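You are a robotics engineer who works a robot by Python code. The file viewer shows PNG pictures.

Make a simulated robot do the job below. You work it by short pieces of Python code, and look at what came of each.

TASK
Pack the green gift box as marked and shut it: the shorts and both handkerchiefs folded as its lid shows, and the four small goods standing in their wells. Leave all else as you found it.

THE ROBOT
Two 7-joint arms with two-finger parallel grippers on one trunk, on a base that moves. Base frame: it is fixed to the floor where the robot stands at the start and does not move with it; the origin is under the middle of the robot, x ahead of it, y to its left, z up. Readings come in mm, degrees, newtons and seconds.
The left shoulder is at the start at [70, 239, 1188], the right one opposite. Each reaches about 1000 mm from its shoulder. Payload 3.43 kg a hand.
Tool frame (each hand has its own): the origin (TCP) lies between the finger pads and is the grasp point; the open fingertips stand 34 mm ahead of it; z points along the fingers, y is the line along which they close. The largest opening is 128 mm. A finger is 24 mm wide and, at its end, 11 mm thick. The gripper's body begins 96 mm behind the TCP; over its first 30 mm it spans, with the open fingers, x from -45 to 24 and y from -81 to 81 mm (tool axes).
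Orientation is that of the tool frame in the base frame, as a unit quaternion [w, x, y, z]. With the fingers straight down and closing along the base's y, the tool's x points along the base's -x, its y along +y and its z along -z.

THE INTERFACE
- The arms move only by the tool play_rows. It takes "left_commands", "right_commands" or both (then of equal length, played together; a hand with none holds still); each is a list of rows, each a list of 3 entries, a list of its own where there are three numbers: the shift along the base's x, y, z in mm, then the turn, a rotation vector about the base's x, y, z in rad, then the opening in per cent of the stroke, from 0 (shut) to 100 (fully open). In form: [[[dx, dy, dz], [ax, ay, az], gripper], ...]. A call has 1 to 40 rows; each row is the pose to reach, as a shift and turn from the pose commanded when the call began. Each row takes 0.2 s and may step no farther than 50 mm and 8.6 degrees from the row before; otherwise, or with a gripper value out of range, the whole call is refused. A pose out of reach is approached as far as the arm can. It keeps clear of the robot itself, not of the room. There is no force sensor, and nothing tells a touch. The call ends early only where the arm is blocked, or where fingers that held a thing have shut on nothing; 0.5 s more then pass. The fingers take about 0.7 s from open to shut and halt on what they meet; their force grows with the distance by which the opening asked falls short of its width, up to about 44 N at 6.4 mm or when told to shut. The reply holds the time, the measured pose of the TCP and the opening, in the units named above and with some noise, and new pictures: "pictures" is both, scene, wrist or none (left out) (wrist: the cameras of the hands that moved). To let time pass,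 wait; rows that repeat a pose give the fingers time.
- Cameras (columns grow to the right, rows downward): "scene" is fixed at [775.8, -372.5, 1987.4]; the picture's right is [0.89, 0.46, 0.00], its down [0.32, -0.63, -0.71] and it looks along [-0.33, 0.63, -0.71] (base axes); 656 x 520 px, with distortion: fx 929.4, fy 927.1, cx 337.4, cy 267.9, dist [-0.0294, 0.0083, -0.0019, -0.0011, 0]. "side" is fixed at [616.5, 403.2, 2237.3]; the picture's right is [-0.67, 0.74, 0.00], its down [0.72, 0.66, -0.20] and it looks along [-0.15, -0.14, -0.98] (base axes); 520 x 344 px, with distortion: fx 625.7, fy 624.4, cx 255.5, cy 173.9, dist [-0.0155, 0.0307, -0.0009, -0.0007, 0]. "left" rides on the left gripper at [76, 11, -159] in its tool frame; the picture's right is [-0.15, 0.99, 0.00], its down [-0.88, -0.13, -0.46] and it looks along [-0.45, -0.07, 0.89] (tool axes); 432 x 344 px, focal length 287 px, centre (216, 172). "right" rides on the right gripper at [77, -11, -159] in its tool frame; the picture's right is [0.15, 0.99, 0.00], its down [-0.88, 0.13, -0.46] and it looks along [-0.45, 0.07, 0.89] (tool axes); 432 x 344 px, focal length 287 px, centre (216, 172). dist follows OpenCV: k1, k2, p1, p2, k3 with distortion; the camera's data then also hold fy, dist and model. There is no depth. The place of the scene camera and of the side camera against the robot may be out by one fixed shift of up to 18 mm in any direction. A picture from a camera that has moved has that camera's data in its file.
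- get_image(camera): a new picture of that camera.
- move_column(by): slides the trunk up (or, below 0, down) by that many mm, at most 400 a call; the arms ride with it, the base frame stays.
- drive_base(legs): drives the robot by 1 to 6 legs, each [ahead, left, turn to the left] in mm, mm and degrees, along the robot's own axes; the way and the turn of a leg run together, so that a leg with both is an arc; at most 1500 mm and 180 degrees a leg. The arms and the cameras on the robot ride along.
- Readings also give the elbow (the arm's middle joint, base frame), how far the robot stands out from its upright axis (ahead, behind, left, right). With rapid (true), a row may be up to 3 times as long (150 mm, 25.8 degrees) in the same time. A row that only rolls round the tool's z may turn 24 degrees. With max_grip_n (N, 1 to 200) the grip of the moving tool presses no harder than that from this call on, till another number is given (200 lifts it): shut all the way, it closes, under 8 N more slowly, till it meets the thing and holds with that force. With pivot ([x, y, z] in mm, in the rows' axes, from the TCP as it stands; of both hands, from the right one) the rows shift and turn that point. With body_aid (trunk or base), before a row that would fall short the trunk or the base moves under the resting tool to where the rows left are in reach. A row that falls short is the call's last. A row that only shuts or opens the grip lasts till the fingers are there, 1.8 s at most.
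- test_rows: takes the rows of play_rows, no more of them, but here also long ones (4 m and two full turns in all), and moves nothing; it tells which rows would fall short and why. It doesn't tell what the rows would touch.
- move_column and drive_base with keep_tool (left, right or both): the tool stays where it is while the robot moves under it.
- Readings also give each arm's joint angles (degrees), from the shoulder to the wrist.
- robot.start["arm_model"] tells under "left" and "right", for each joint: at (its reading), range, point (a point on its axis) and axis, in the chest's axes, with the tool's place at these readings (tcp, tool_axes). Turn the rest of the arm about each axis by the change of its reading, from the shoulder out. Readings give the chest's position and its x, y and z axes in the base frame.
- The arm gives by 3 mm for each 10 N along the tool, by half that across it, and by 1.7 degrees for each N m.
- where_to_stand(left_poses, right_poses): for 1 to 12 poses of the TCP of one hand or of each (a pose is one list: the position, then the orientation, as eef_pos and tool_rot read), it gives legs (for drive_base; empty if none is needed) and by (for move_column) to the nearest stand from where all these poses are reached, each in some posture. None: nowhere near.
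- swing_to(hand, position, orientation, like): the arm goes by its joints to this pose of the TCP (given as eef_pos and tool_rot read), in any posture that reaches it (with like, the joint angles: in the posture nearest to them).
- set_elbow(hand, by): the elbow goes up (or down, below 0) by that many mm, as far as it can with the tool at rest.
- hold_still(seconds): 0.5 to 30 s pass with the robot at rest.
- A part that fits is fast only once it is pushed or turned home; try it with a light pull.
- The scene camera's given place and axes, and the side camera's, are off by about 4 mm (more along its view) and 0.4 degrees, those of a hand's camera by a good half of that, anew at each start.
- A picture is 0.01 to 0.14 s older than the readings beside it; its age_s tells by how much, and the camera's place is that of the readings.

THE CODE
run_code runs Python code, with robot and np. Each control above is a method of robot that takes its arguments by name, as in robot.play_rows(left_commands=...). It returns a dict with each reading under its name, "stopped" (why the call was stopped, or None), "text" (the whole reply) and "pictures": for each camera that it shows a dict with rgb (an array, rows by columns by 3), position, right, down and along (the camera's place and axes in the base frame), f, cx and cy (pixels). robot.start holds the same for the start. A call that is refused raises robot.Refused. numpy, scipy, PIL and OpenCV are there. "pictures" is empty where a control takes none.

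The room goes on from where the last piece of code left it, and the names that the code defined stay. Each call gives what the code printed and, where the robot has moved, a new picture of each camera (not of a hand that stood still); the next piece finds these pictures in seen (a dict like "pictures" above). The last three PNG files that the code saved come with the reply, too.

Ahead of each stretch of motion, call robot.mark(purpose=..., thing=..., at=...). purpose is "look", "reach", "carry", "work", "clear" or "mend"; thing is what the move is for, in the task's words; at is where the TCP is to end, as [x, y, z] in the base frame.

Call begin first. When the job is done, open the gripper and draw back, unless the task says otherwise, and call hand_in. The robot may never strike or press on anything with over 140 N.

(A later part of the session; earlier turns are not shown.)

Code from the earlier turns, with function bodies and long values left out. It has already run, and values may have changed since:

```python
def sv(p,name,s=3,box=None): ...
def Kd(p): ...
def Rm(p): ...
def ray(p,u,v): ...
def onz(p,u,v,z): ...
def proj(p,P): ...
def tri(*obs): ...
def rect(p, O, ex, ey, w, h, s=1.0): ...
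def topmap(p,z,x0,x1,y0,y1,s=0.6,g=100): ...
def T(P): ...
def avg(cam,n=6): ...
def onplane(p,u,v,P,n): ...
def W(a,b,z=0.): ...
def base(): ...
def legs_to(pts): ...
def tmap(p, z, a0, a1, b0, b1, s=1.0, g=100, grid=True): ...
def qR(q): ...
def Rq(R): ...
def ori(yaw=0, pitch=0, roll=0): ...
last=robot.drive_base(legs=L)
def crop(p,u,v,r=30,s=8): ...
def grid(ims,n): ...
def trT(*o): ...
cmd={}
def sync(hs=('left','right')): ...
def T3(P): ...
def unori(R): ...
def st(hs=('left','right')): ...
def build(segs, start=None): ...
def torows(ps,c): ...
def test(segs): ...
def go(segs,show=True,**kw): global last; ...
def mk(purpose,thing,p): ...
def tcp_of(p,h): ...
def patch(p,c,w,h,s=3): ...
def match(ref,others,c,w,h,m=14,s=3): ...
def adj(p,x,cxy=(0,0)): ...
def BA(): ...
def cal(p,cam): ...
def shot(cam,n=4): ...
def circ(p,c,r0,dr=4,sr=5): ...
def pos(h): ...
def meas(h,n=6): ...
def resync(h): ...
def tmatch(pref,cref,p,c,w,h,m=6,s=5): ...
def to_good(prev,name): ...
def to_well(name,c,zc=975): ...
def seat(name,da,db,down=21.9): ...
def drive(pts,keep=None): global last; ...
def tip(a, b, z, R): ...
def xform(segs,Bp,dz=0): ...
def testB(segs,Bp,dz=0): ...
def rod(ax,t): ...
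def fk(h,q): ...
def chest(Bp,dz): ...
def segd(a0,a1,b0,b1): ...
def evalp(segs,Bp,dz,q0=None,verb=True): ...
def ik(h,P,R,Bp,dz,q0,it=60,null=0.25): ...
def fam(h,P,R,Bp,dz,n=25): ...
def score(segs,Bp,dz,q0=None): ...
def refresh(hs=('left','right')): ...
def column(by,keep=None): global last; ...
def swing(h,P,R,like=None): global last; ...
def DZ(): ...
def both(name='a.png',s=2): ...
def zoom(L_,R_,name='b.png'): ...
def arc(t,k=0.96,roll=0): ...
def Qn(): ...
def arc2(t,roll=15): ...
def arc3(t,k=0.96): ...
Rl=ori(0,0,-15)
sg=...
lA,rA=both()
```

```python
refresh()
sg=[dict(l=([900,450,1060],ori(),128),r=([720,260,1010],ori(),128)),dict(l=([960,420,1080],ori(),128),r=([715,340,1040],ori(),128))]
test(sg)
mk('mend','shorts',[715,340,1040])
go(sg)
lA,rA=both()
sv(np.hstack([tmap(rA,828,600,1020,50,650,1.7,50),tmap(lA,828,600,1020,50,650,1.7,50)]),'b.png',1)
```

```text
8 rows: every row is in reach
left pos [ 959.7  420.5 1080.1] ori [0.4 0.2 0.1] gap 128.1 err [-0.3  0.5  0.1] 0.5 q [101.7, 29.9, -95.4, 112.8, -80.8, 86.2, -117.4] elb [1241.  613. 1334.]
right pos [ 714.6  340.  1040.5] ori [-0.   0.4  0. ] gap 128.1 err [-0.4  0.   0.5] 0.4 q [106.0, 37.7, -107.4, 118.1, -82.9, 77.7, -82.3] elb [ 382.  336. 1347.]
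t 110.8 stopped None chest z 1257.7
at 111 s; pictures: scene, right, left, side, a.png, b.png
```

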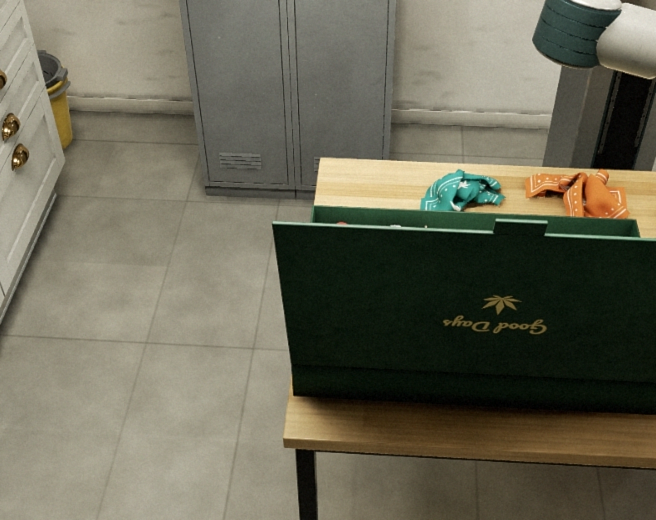

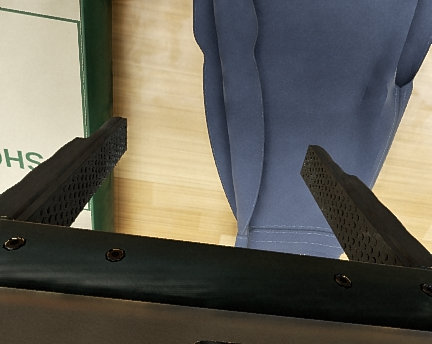

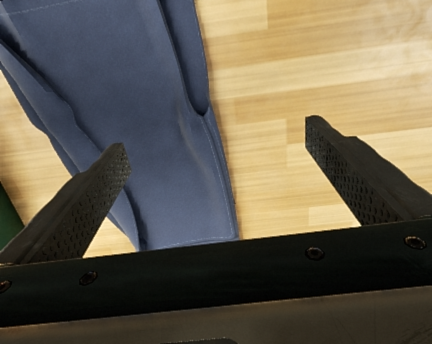

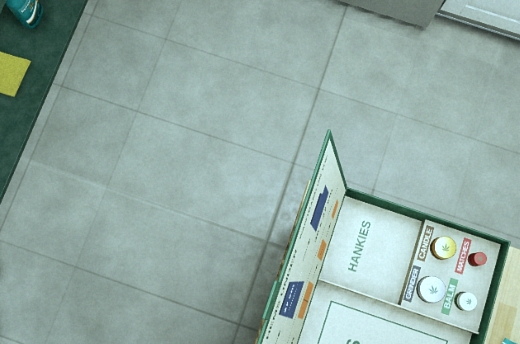

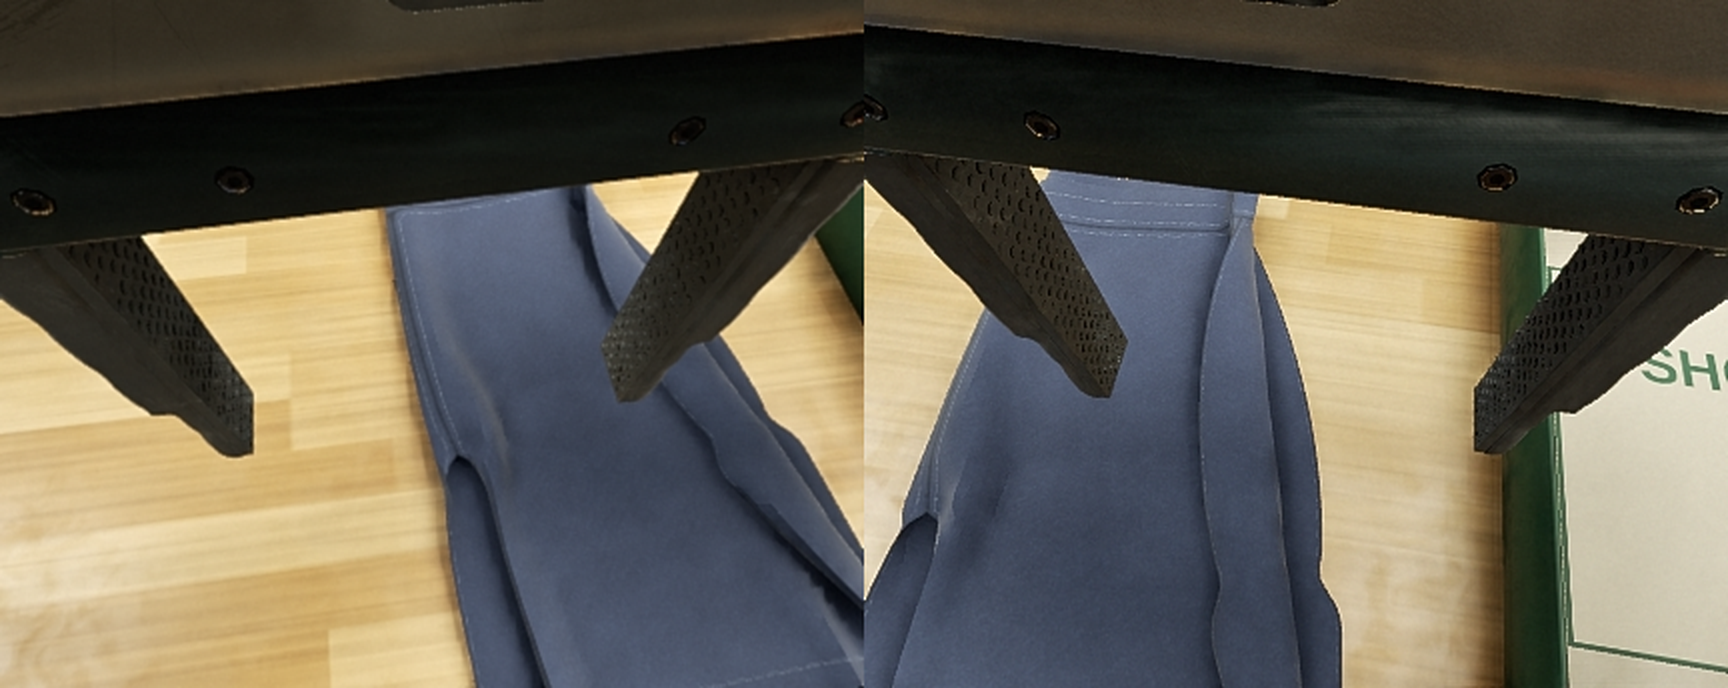

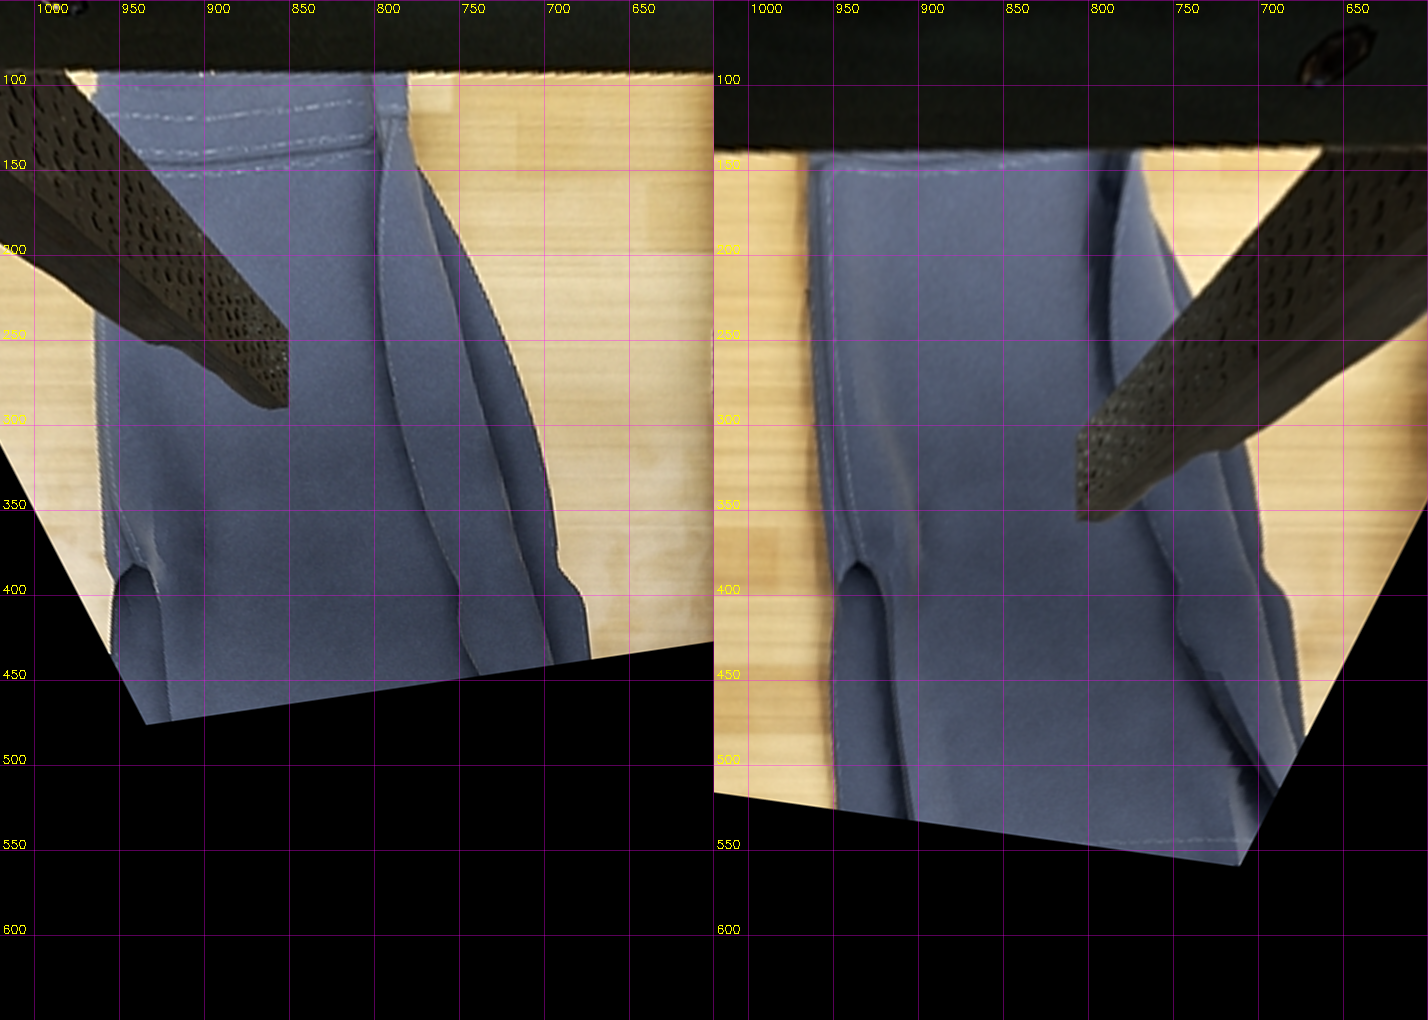

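```python
mk('mend','shorts',[744,408,860])
go([dict(r=([744,408,900],ori(),38),l=([945,455,1010],ori(0,0,10),50)),dict(r=([744,408,872],ori(),38),v=20),dict(r=([744,408,860.5],ori(),38),v=6)])
lA,rA=shot('left',1),shot('right',1); zoom(lA,rA,'a.png')
sv(np.hstack([tmap(rA,830,650,850,300,520,3.5,20),tmap(lA,830,650,1000,300,600,3.5*220/300,50)]),'b.png',1)
```

```text
left pos [ 945.3  455.4 1009.6] ori [0.5 0.2 9.8] gap 49.9 err [ 0.3  0.4 -0.4] 0.6 q [93.7, 35.5, -96.7, 119.7, -85.6, 75.5, -116.2] elb [1271.  637. 1276.]
right pos [743.9 407.7 861.1] ori [-0.1  0.3  0.3] gap 38.0 err [-0.1 -0.3  0.6] 0.5 q [89.0, 28.9, -116.1, 120.0, -105.2, 68.0, -65.6] elb [ 449.  315. 1235.]
t 113.5 stopped None chest z 1255.9
at 113 s; pictures: scene, right, left, side, a.png, b.png
```

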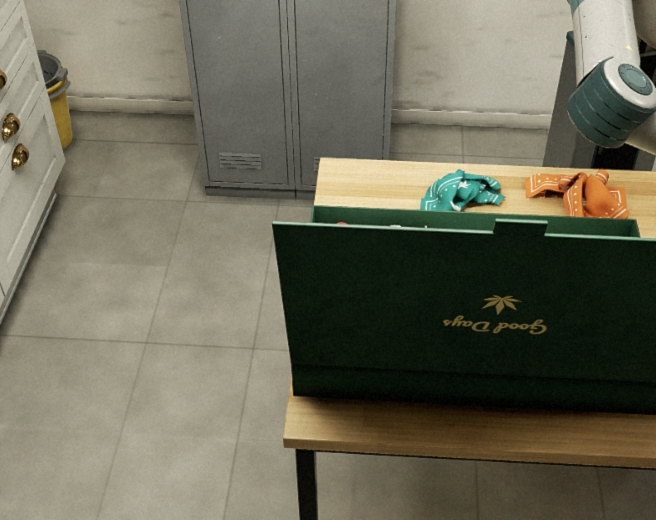

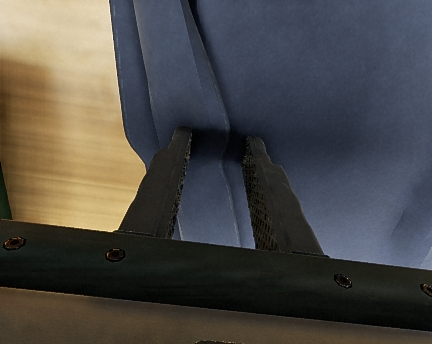

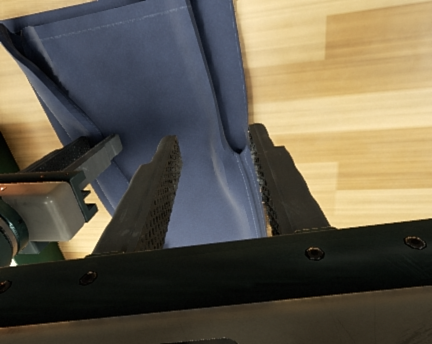

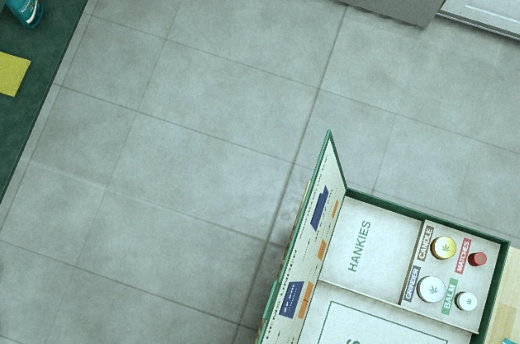

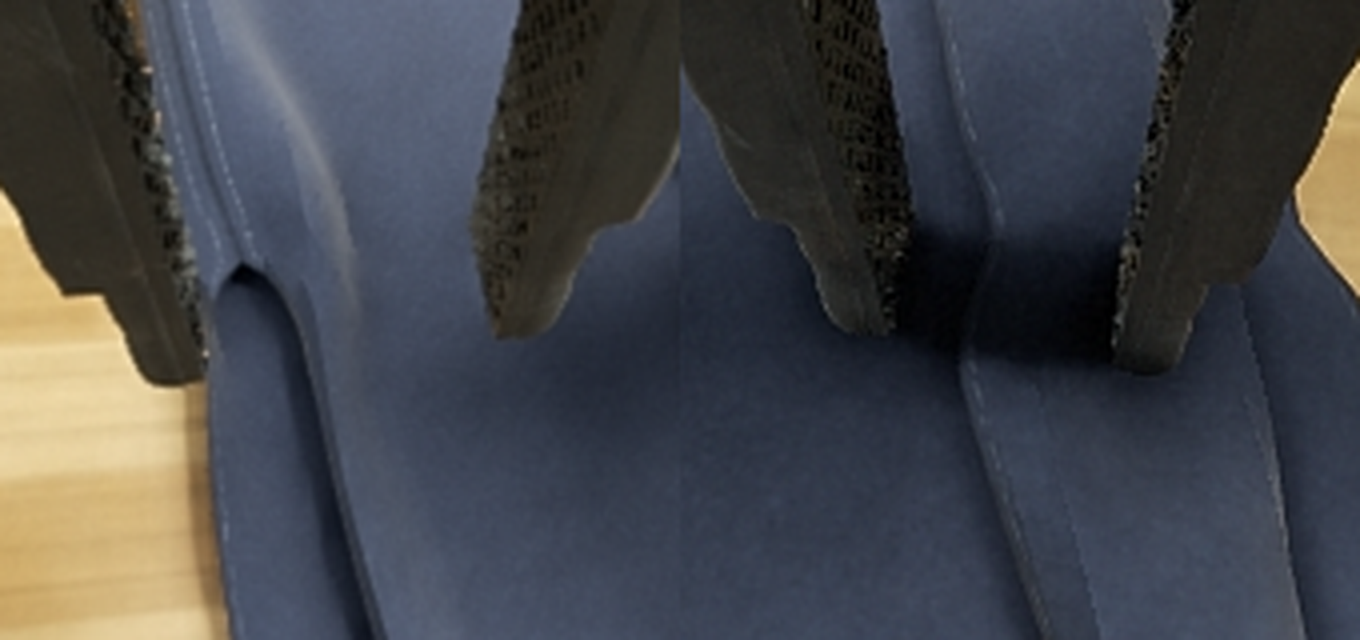

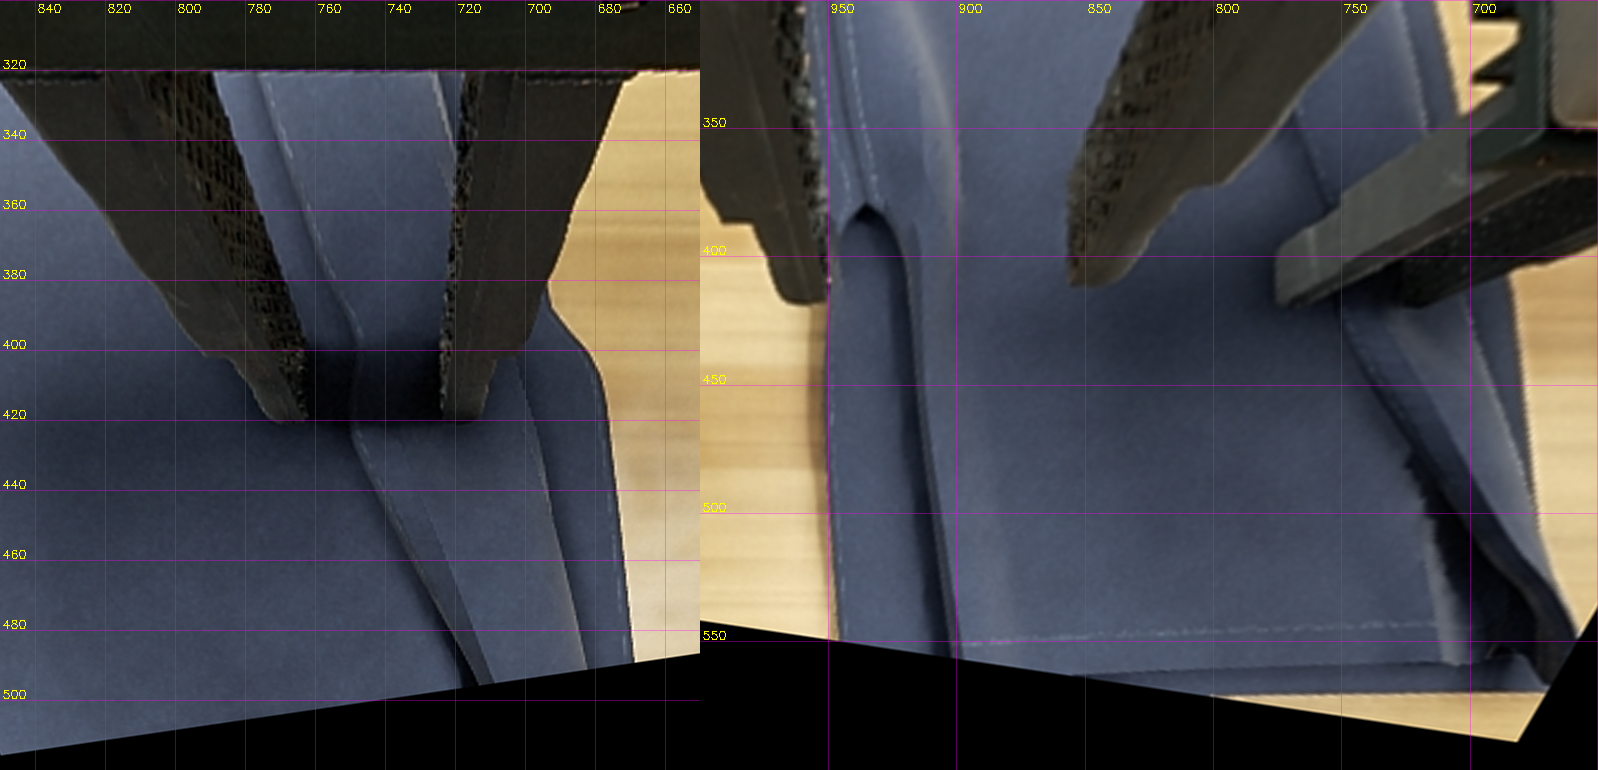

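```python
mk('mend','shorts',[727,408,860])
go([dict(r=([729,408,859.6],ori(),6),n=3),dict(r=([727,408,859.8],ori(),0))])
print(last['right_finger_gap'])
lA,rA=shot('left',1),shot('right',1); zoom(lA,rA,'b.png')
if last['right_finger_gap']>1.2:
    R=ori(0,0,-20)
    go([dict(r=(tip(722,408,850,ori(0,0,-7)),ori(0,0,-7),0)),dict(r=(tip(702,408,865,R),R,0),v=15)])
lA,rA=both()
```

```text
right pos [727.8 407.5 861.1] ori [-0.1  0.1  0.2] gap 2.3 err [ 0.8 -0.5  1.3] 0.3 q [89.0, 31.2, -116.5, 121.7, -106.1, 68.0, -66.0] elb [ 432.  317. 1235.]
t 114.6 stopped None chest z 1255.9
2.3
right pos [689.1 407.6 897. ] ori [ -0.2   0.3 -19.7] gap 2.3 err [-1.2 -0.4  0.1] 0.4 q [88.2, 50.5, -114.4, 132.5, -115.9, 53.4, -71.4] elb [ 294.  360. 1235.]
t 116.1 stopped None chest z 1257.2
at 116 s; pictures: scene, right, side, b.png, a.png
```

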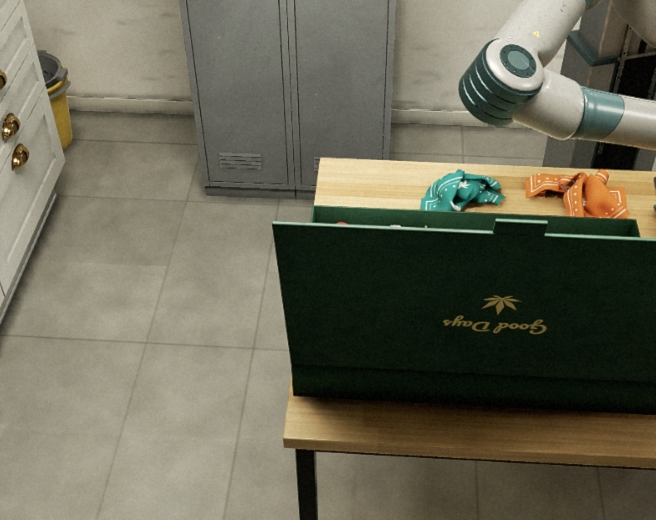

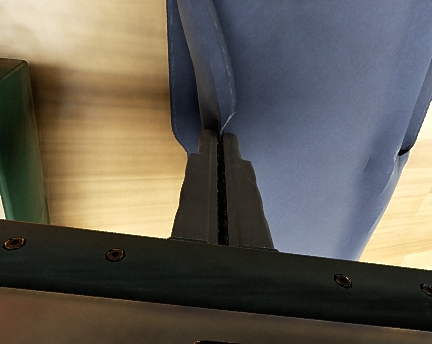

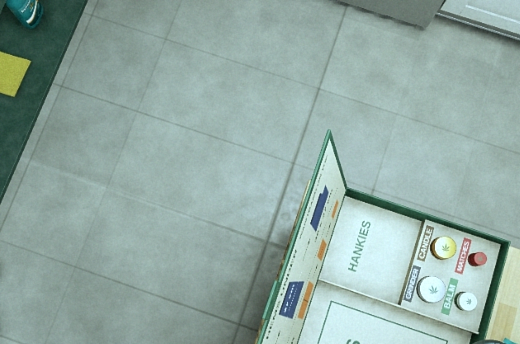

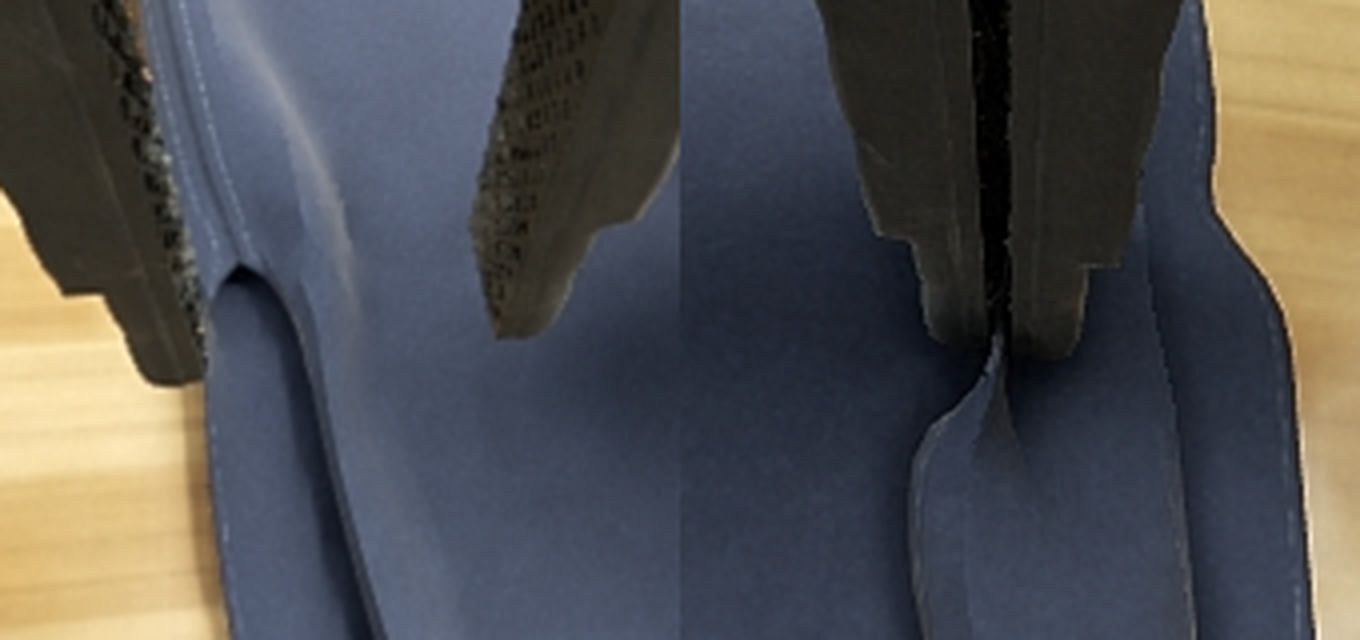

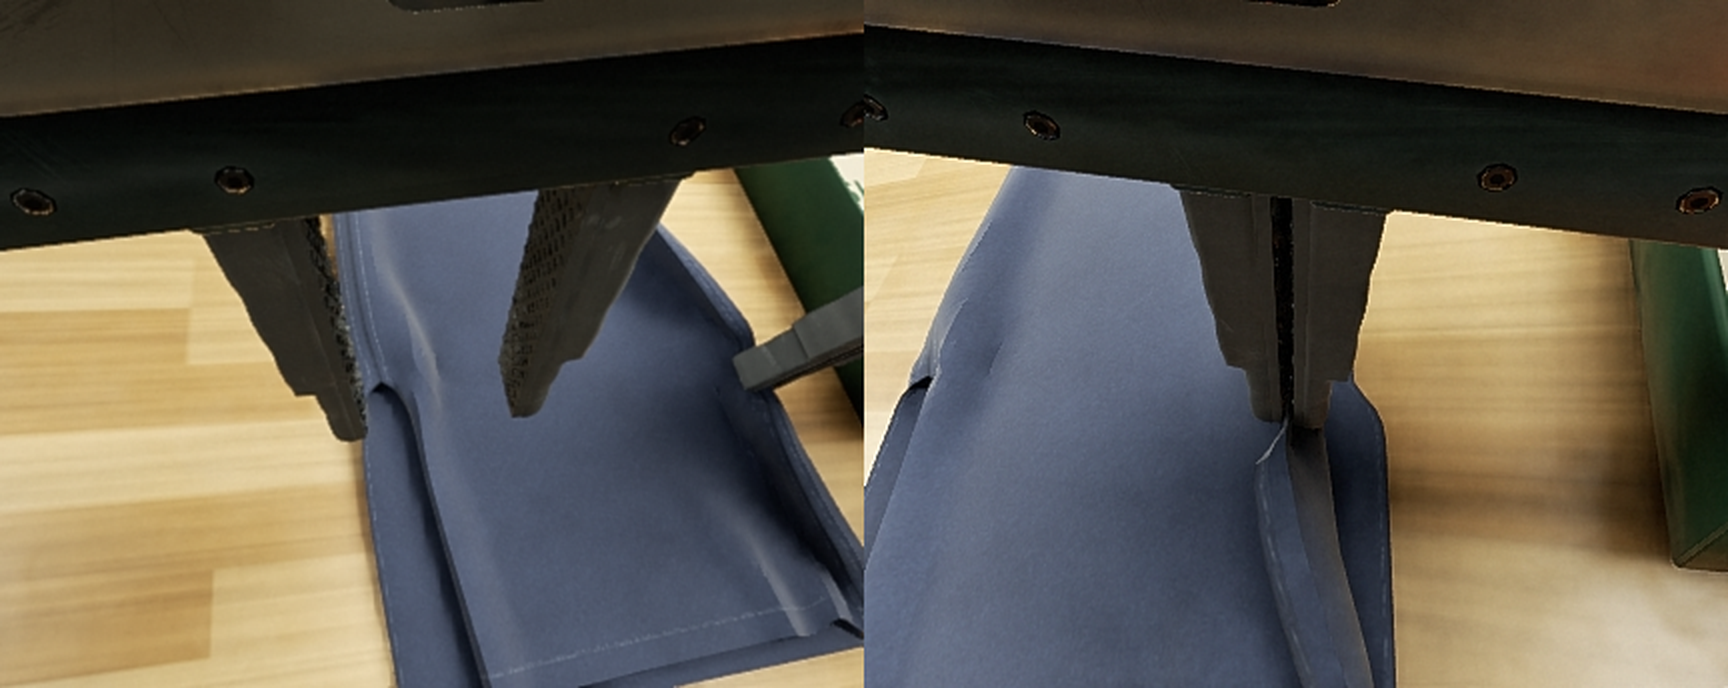

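```python
sv(tmap(lA,832,650,1000,250,600,3,20),'b.png',1)
sg=[dict(l=([911,455,900],ori(),38)),dict(l=([911,455,872],ori(),38),v=20),dict(l=([911,455,859],ori(),38),v=6)]
test(sg)
mk('mend','shorts',[911,455,859])
go(sg)
lA,rA=both()
```

```text
8 rows: every row is in reach
left pos [910.6 454.3 859.3] ori [ 0.5 -0.1  0.2] gap 38.0 err [-0.4 -0.7  0.3] 0.6 q [82.9, 23.9, -107.7, 114.2, -105.0, 74.0, -106.1] elb [1210.  580. 1198.]
t 118.5 stopped None chest z 1257.2
at 118 s; pictures: scene, left, side, b.png, a.png
```

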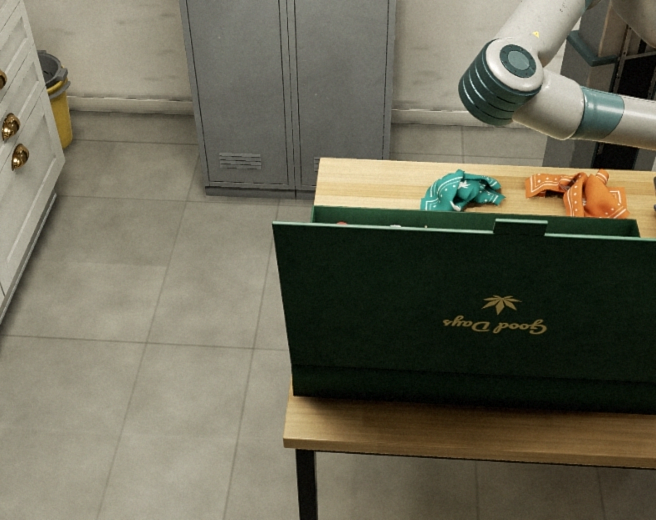

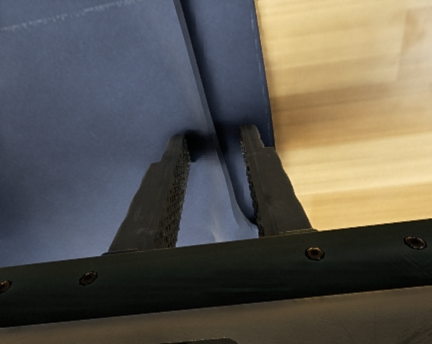

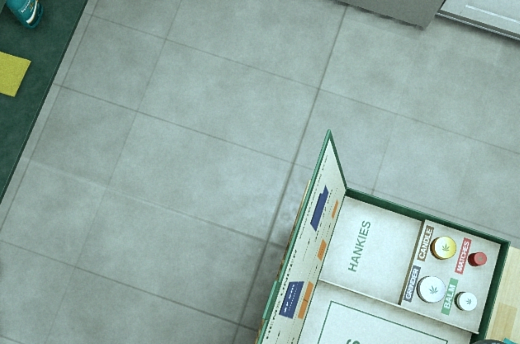

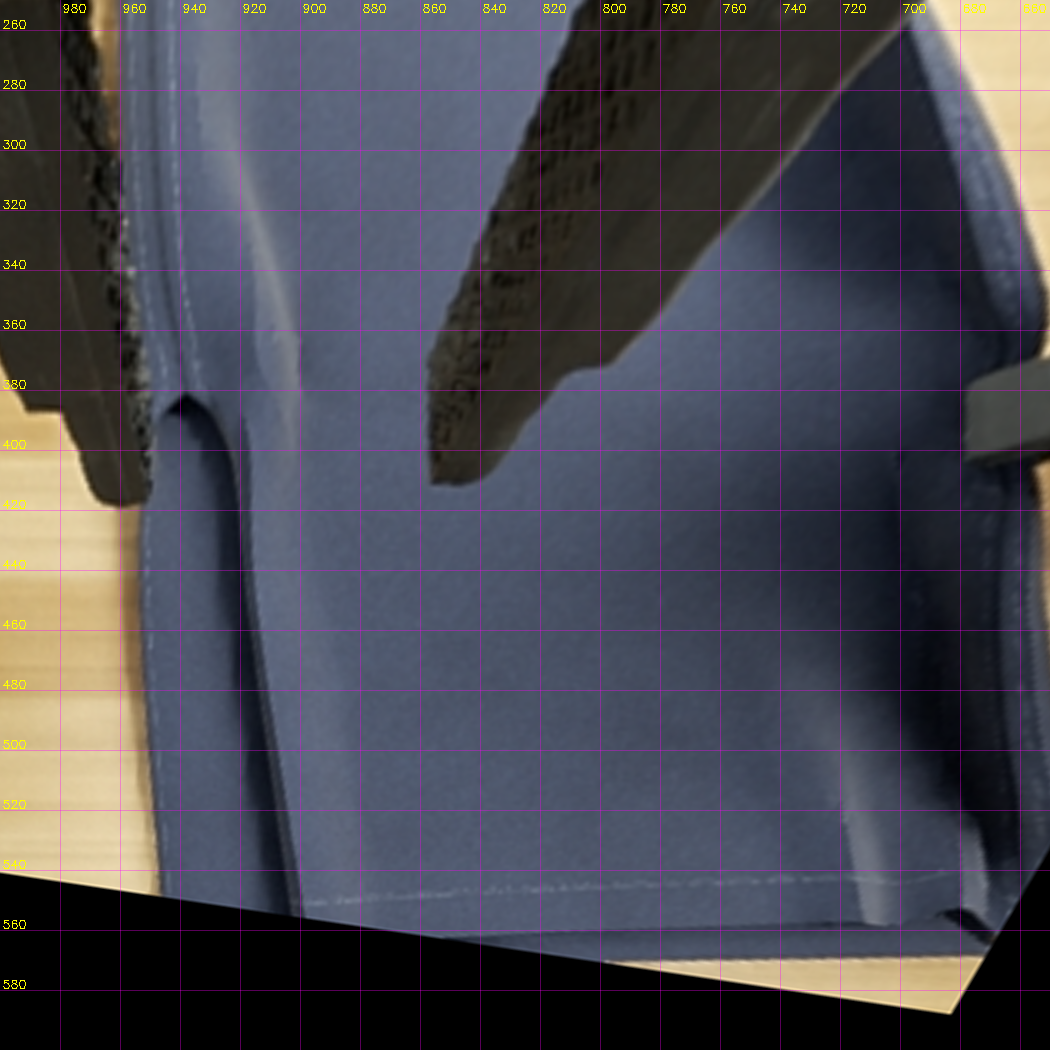

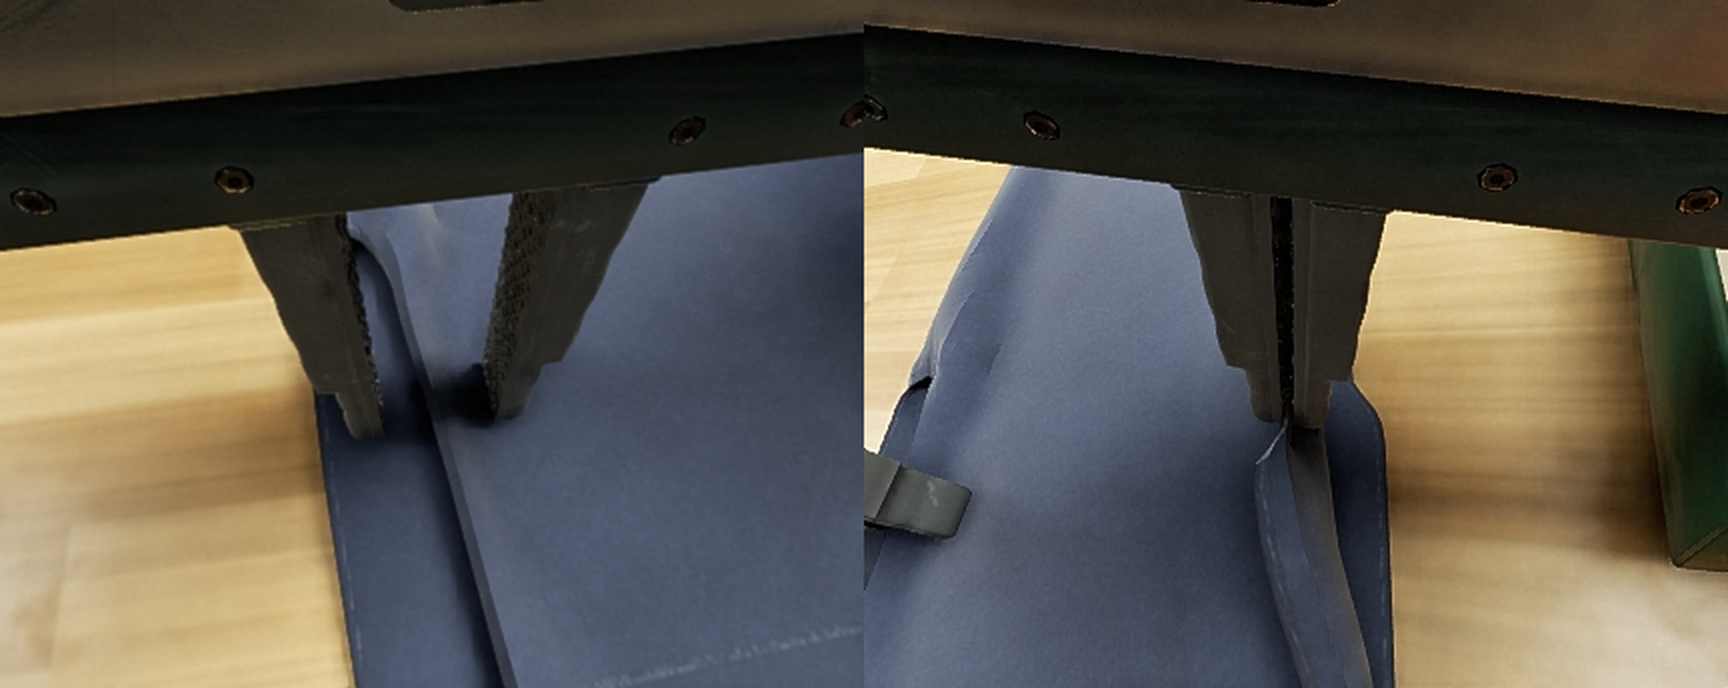

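```python
mk('mend','shorts',[932,456,862])
go([dict(l=([896,455,858.6],ori(),6),n=3),dict(l=([894,455,858.8],ori(),0))])
assert last['left_finger_gap']>1.2
Rl=ori(0,0,25);Rr=ori(0,0,-22)
sg=[dict(l=(tip(900,455,838,ori(0,0,8)),ori(0,0,8),0),r=(tip(703,408,858,Rr),Rr,0)),dict(l=(tip(933,459,836,Rl),Rl,0),r=(tip(701,409,836,Rr),Rr,0),v=14)]
go(sg)
lA,rA=both()
```

```text
left pos [894.  454.9 859.2] ori [0.5 0.2 0. ] gap 2.8 err [ 0.  -0.1  0.4] 0.6 q [82.5, 21.8, -107.5, 114.2, -105.5, 74.6, -103.8] elb [1197.  571. 1195.]
t 119.6 stopped None chest z 1257.1
left pos [947.1 458.6 866.8] ori [ 0.2  0.2 25.1] gap 2.8 err [-0.3 -0.4 -0. ] 0.3 q [76.0, 40.8, -99.6, 111.9, -90.4, 57.1, -132.6] elb [1291.  679. 1169.]
right pos [687.9 408.5 867.5] ori [ -0.3  -0.  -21.6] gap 2.3 err [-0.3 -0.5 -0. ] 0.4 q [83.7, 51.3, -114.7, 130.7, -120.5, 50.0, -72.0] elb [ 288.  365. 1212.]
t 121.1 stopped None chest z 1257.1
at 121 s; pictures: scene, right, left, side, a.png
```

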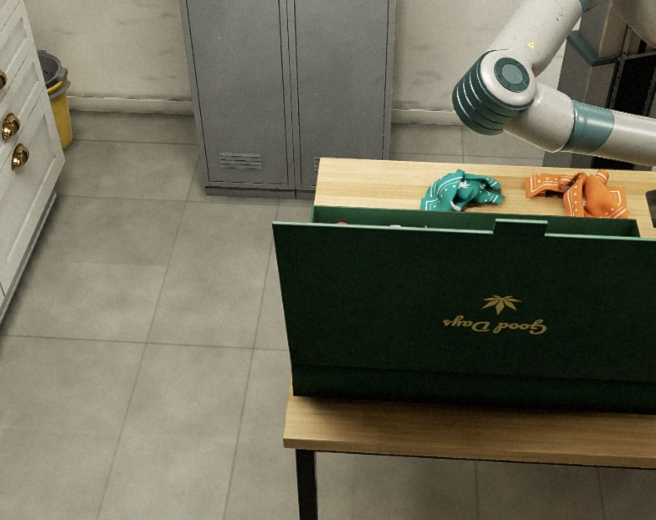

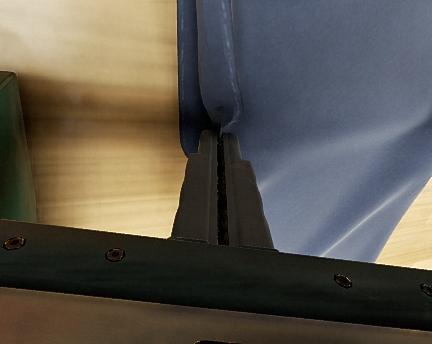

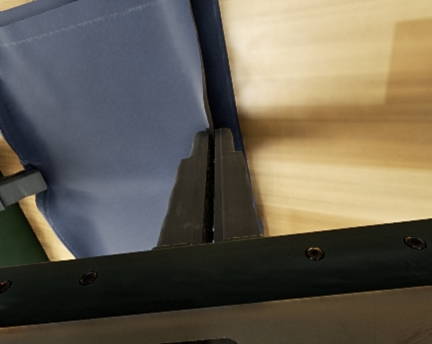

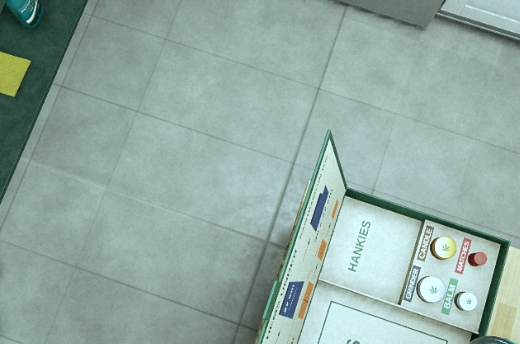

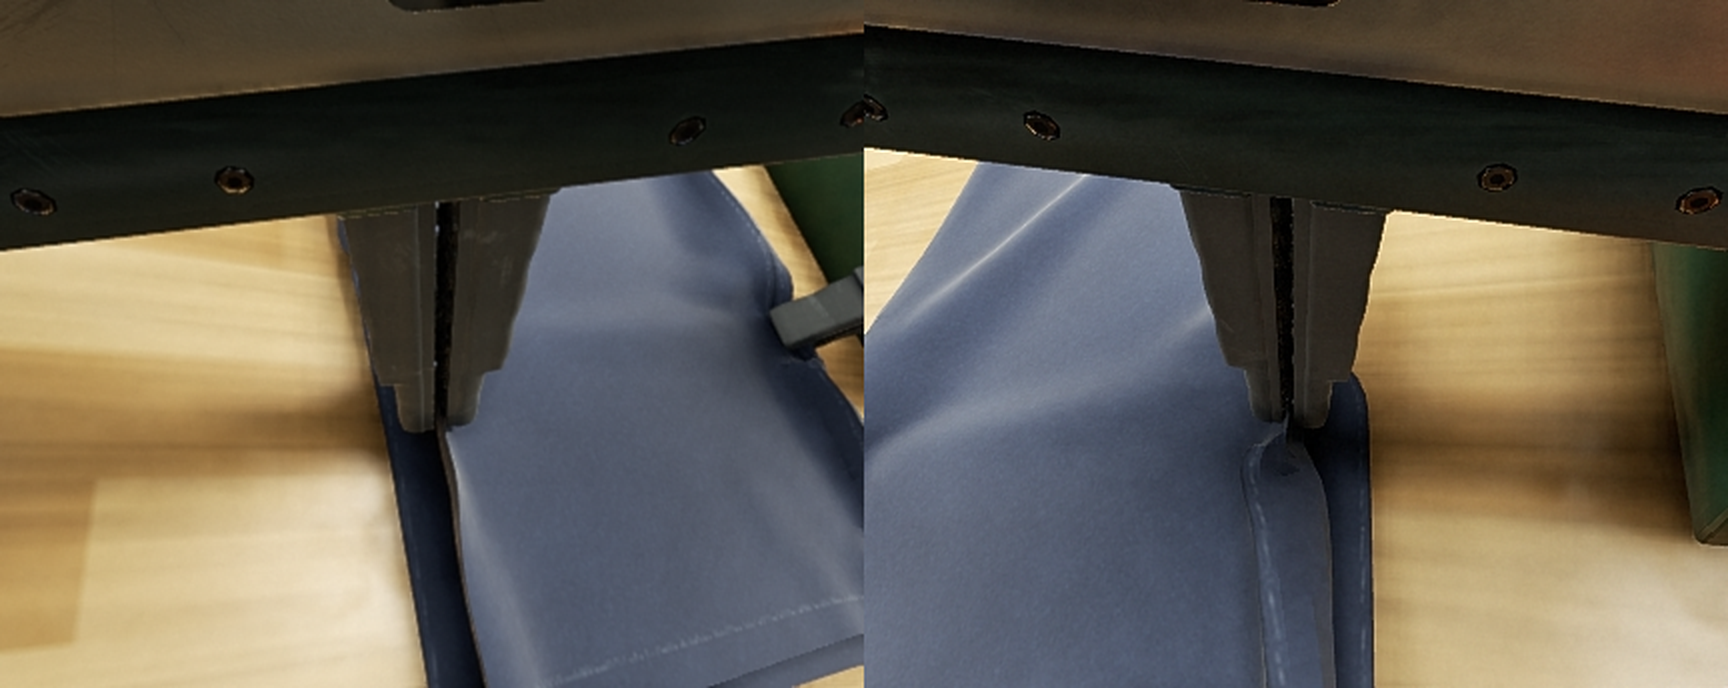

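```python
mk('mend','shorts',[660,409,862])
R1=ori(0,0,-10)
go([dict(r=(tip(701,409,828,R1),R1,0)),dict(r=(tip(691,409,827.5,ori(0,0,-3)),ori(0,0,-3),22),n=2),dict(r=(tip(655,409,826,ori()),ori(),22),v=10),dict(r=([660,420,960],ori(),40))])
lA,rA=both()
sv(np.hstack([tmap(rA,828,620,1000,200,600,2,50),tmap(lA,828,620,1000,200,600,2,50)]),'b.png',1)
```

```text
right pos [659.5 418.9 960.1] ori [-0.   0.3 -0. ] gap 39.8 err [-0.5 -1.1  0.1] 0.3 q [100.4, 42.6, -114.5, 134.5, -97.4, 72.4, -68.5] elb [ 348.  338. 1304.]
t 124.0 stopped None chest z 1256.8
at 124 s; pictures: scene, right, side, a.png, b.png
```

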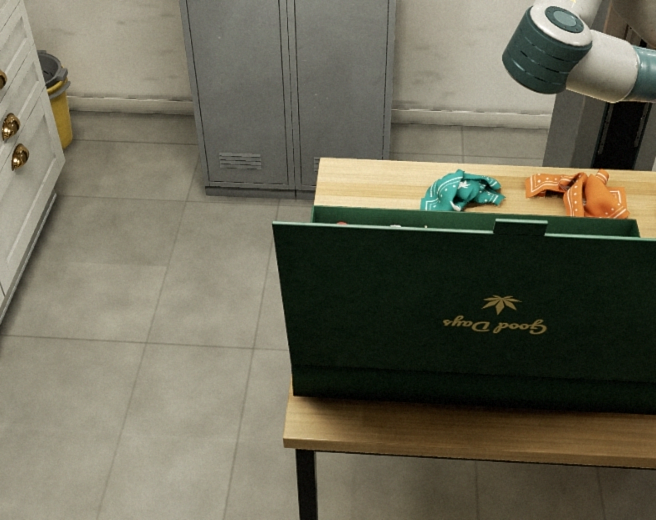

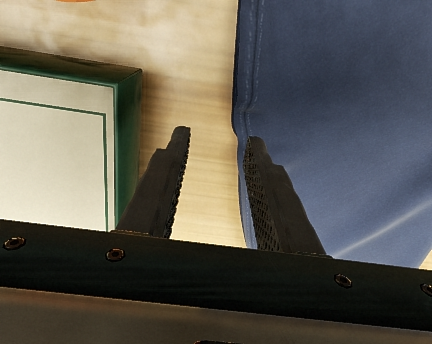

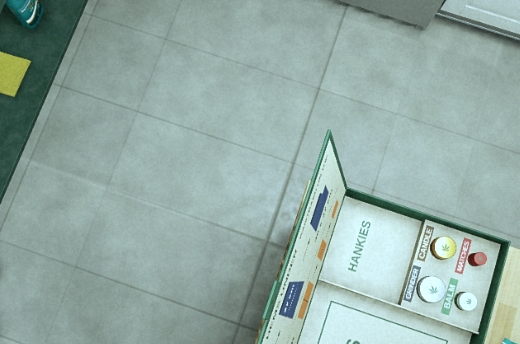

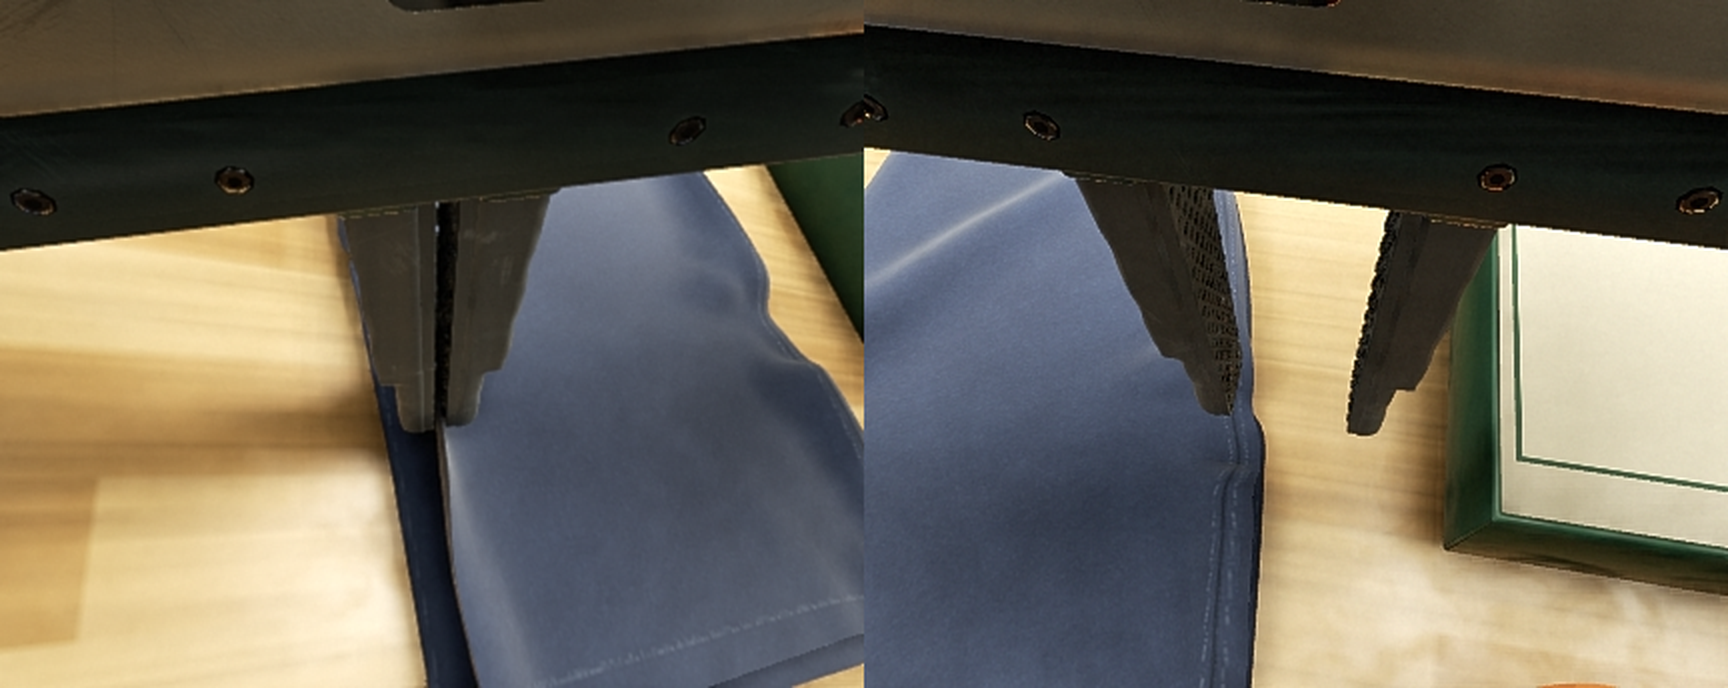

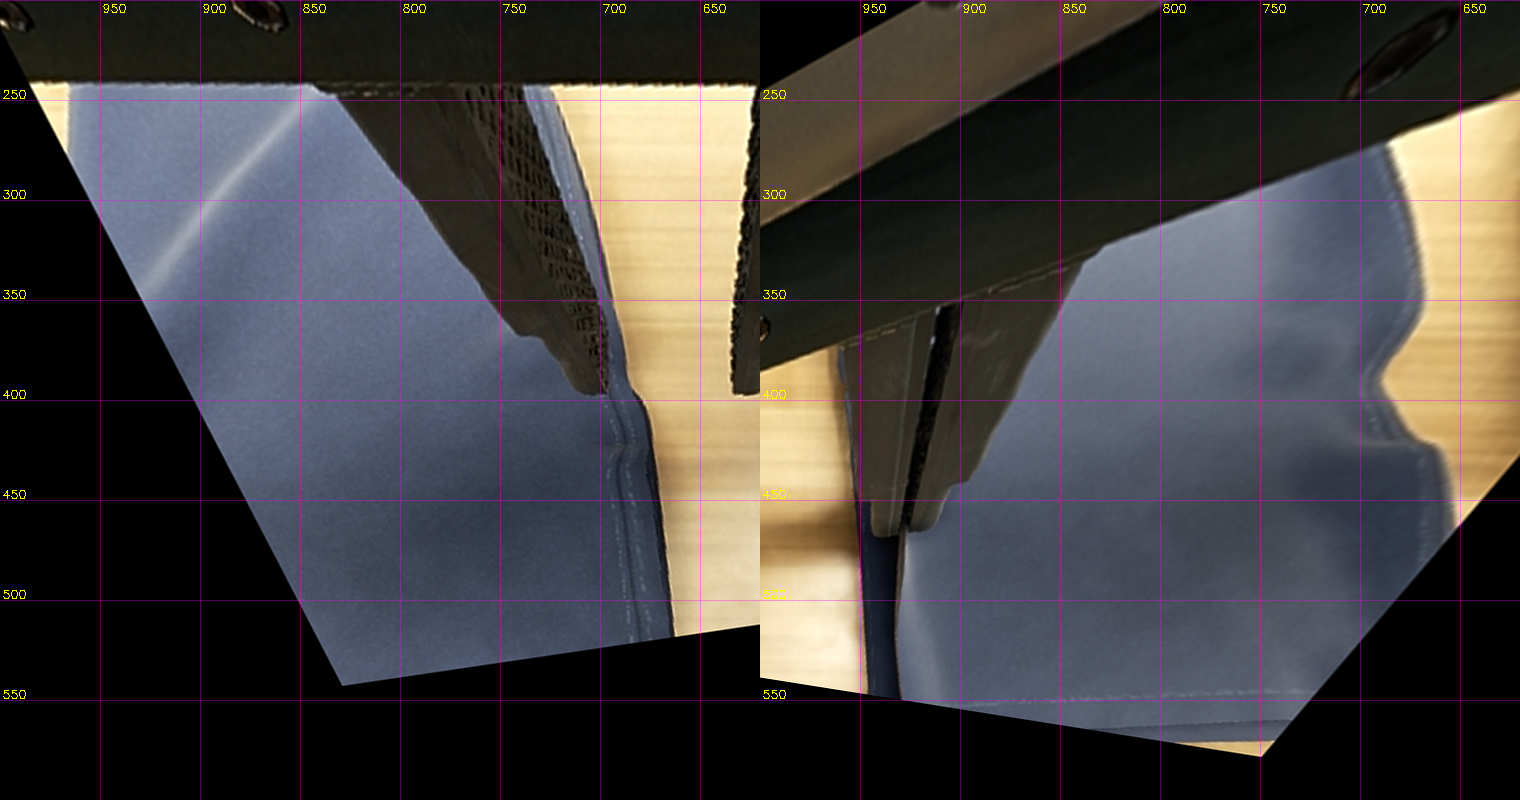

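```python
mk('clear','shorts',[950,430,1080])
Rl=ori(0,0,25)
go([dict(l=(tip(933,459,832,Rl),Rl,0)),dict(l=(tip(937,459,834,Rl),Rl,20)),dict(l=(tip(975,459,880,Rl),Rl,30),n=3),dict(l=([930,500,1060],ori(),128),r=([720,330,1050],ori(),128))])
lA,rA=both()
sv(np.hstack([tmap(rA,828,620,1020,50,620,1.9,50),tmap(lA,828,620,1020,50,620,1.9,50)]),'b.png',1)
```

```text
left pos [ 930.4  499.9 1059.8] ori [ 0.2  0.3 -0. ] gap 127.7 err [ 0.4 -0.1 -0.2] 0.3 q [102.5, 30.8, -97.4, 128.0, -82.6, 82.6, -103.6] elb [1246.  618. 1337.]
right pos [ 720.2  329.5 1049.8] ori [-0.   0.2  0.1] gap 127.9 err [ 0.2 -0.5 -0.2] 0.3 q [107.4, 36.8, -108.0, 115.5, -80.8, 77.7, -84.5] elb [ 388.  336. 1356.]
t 126.5 stopped None chest z 1256.9
at 127 s; pictures: scene, right, left, side, a.png, b.png
```

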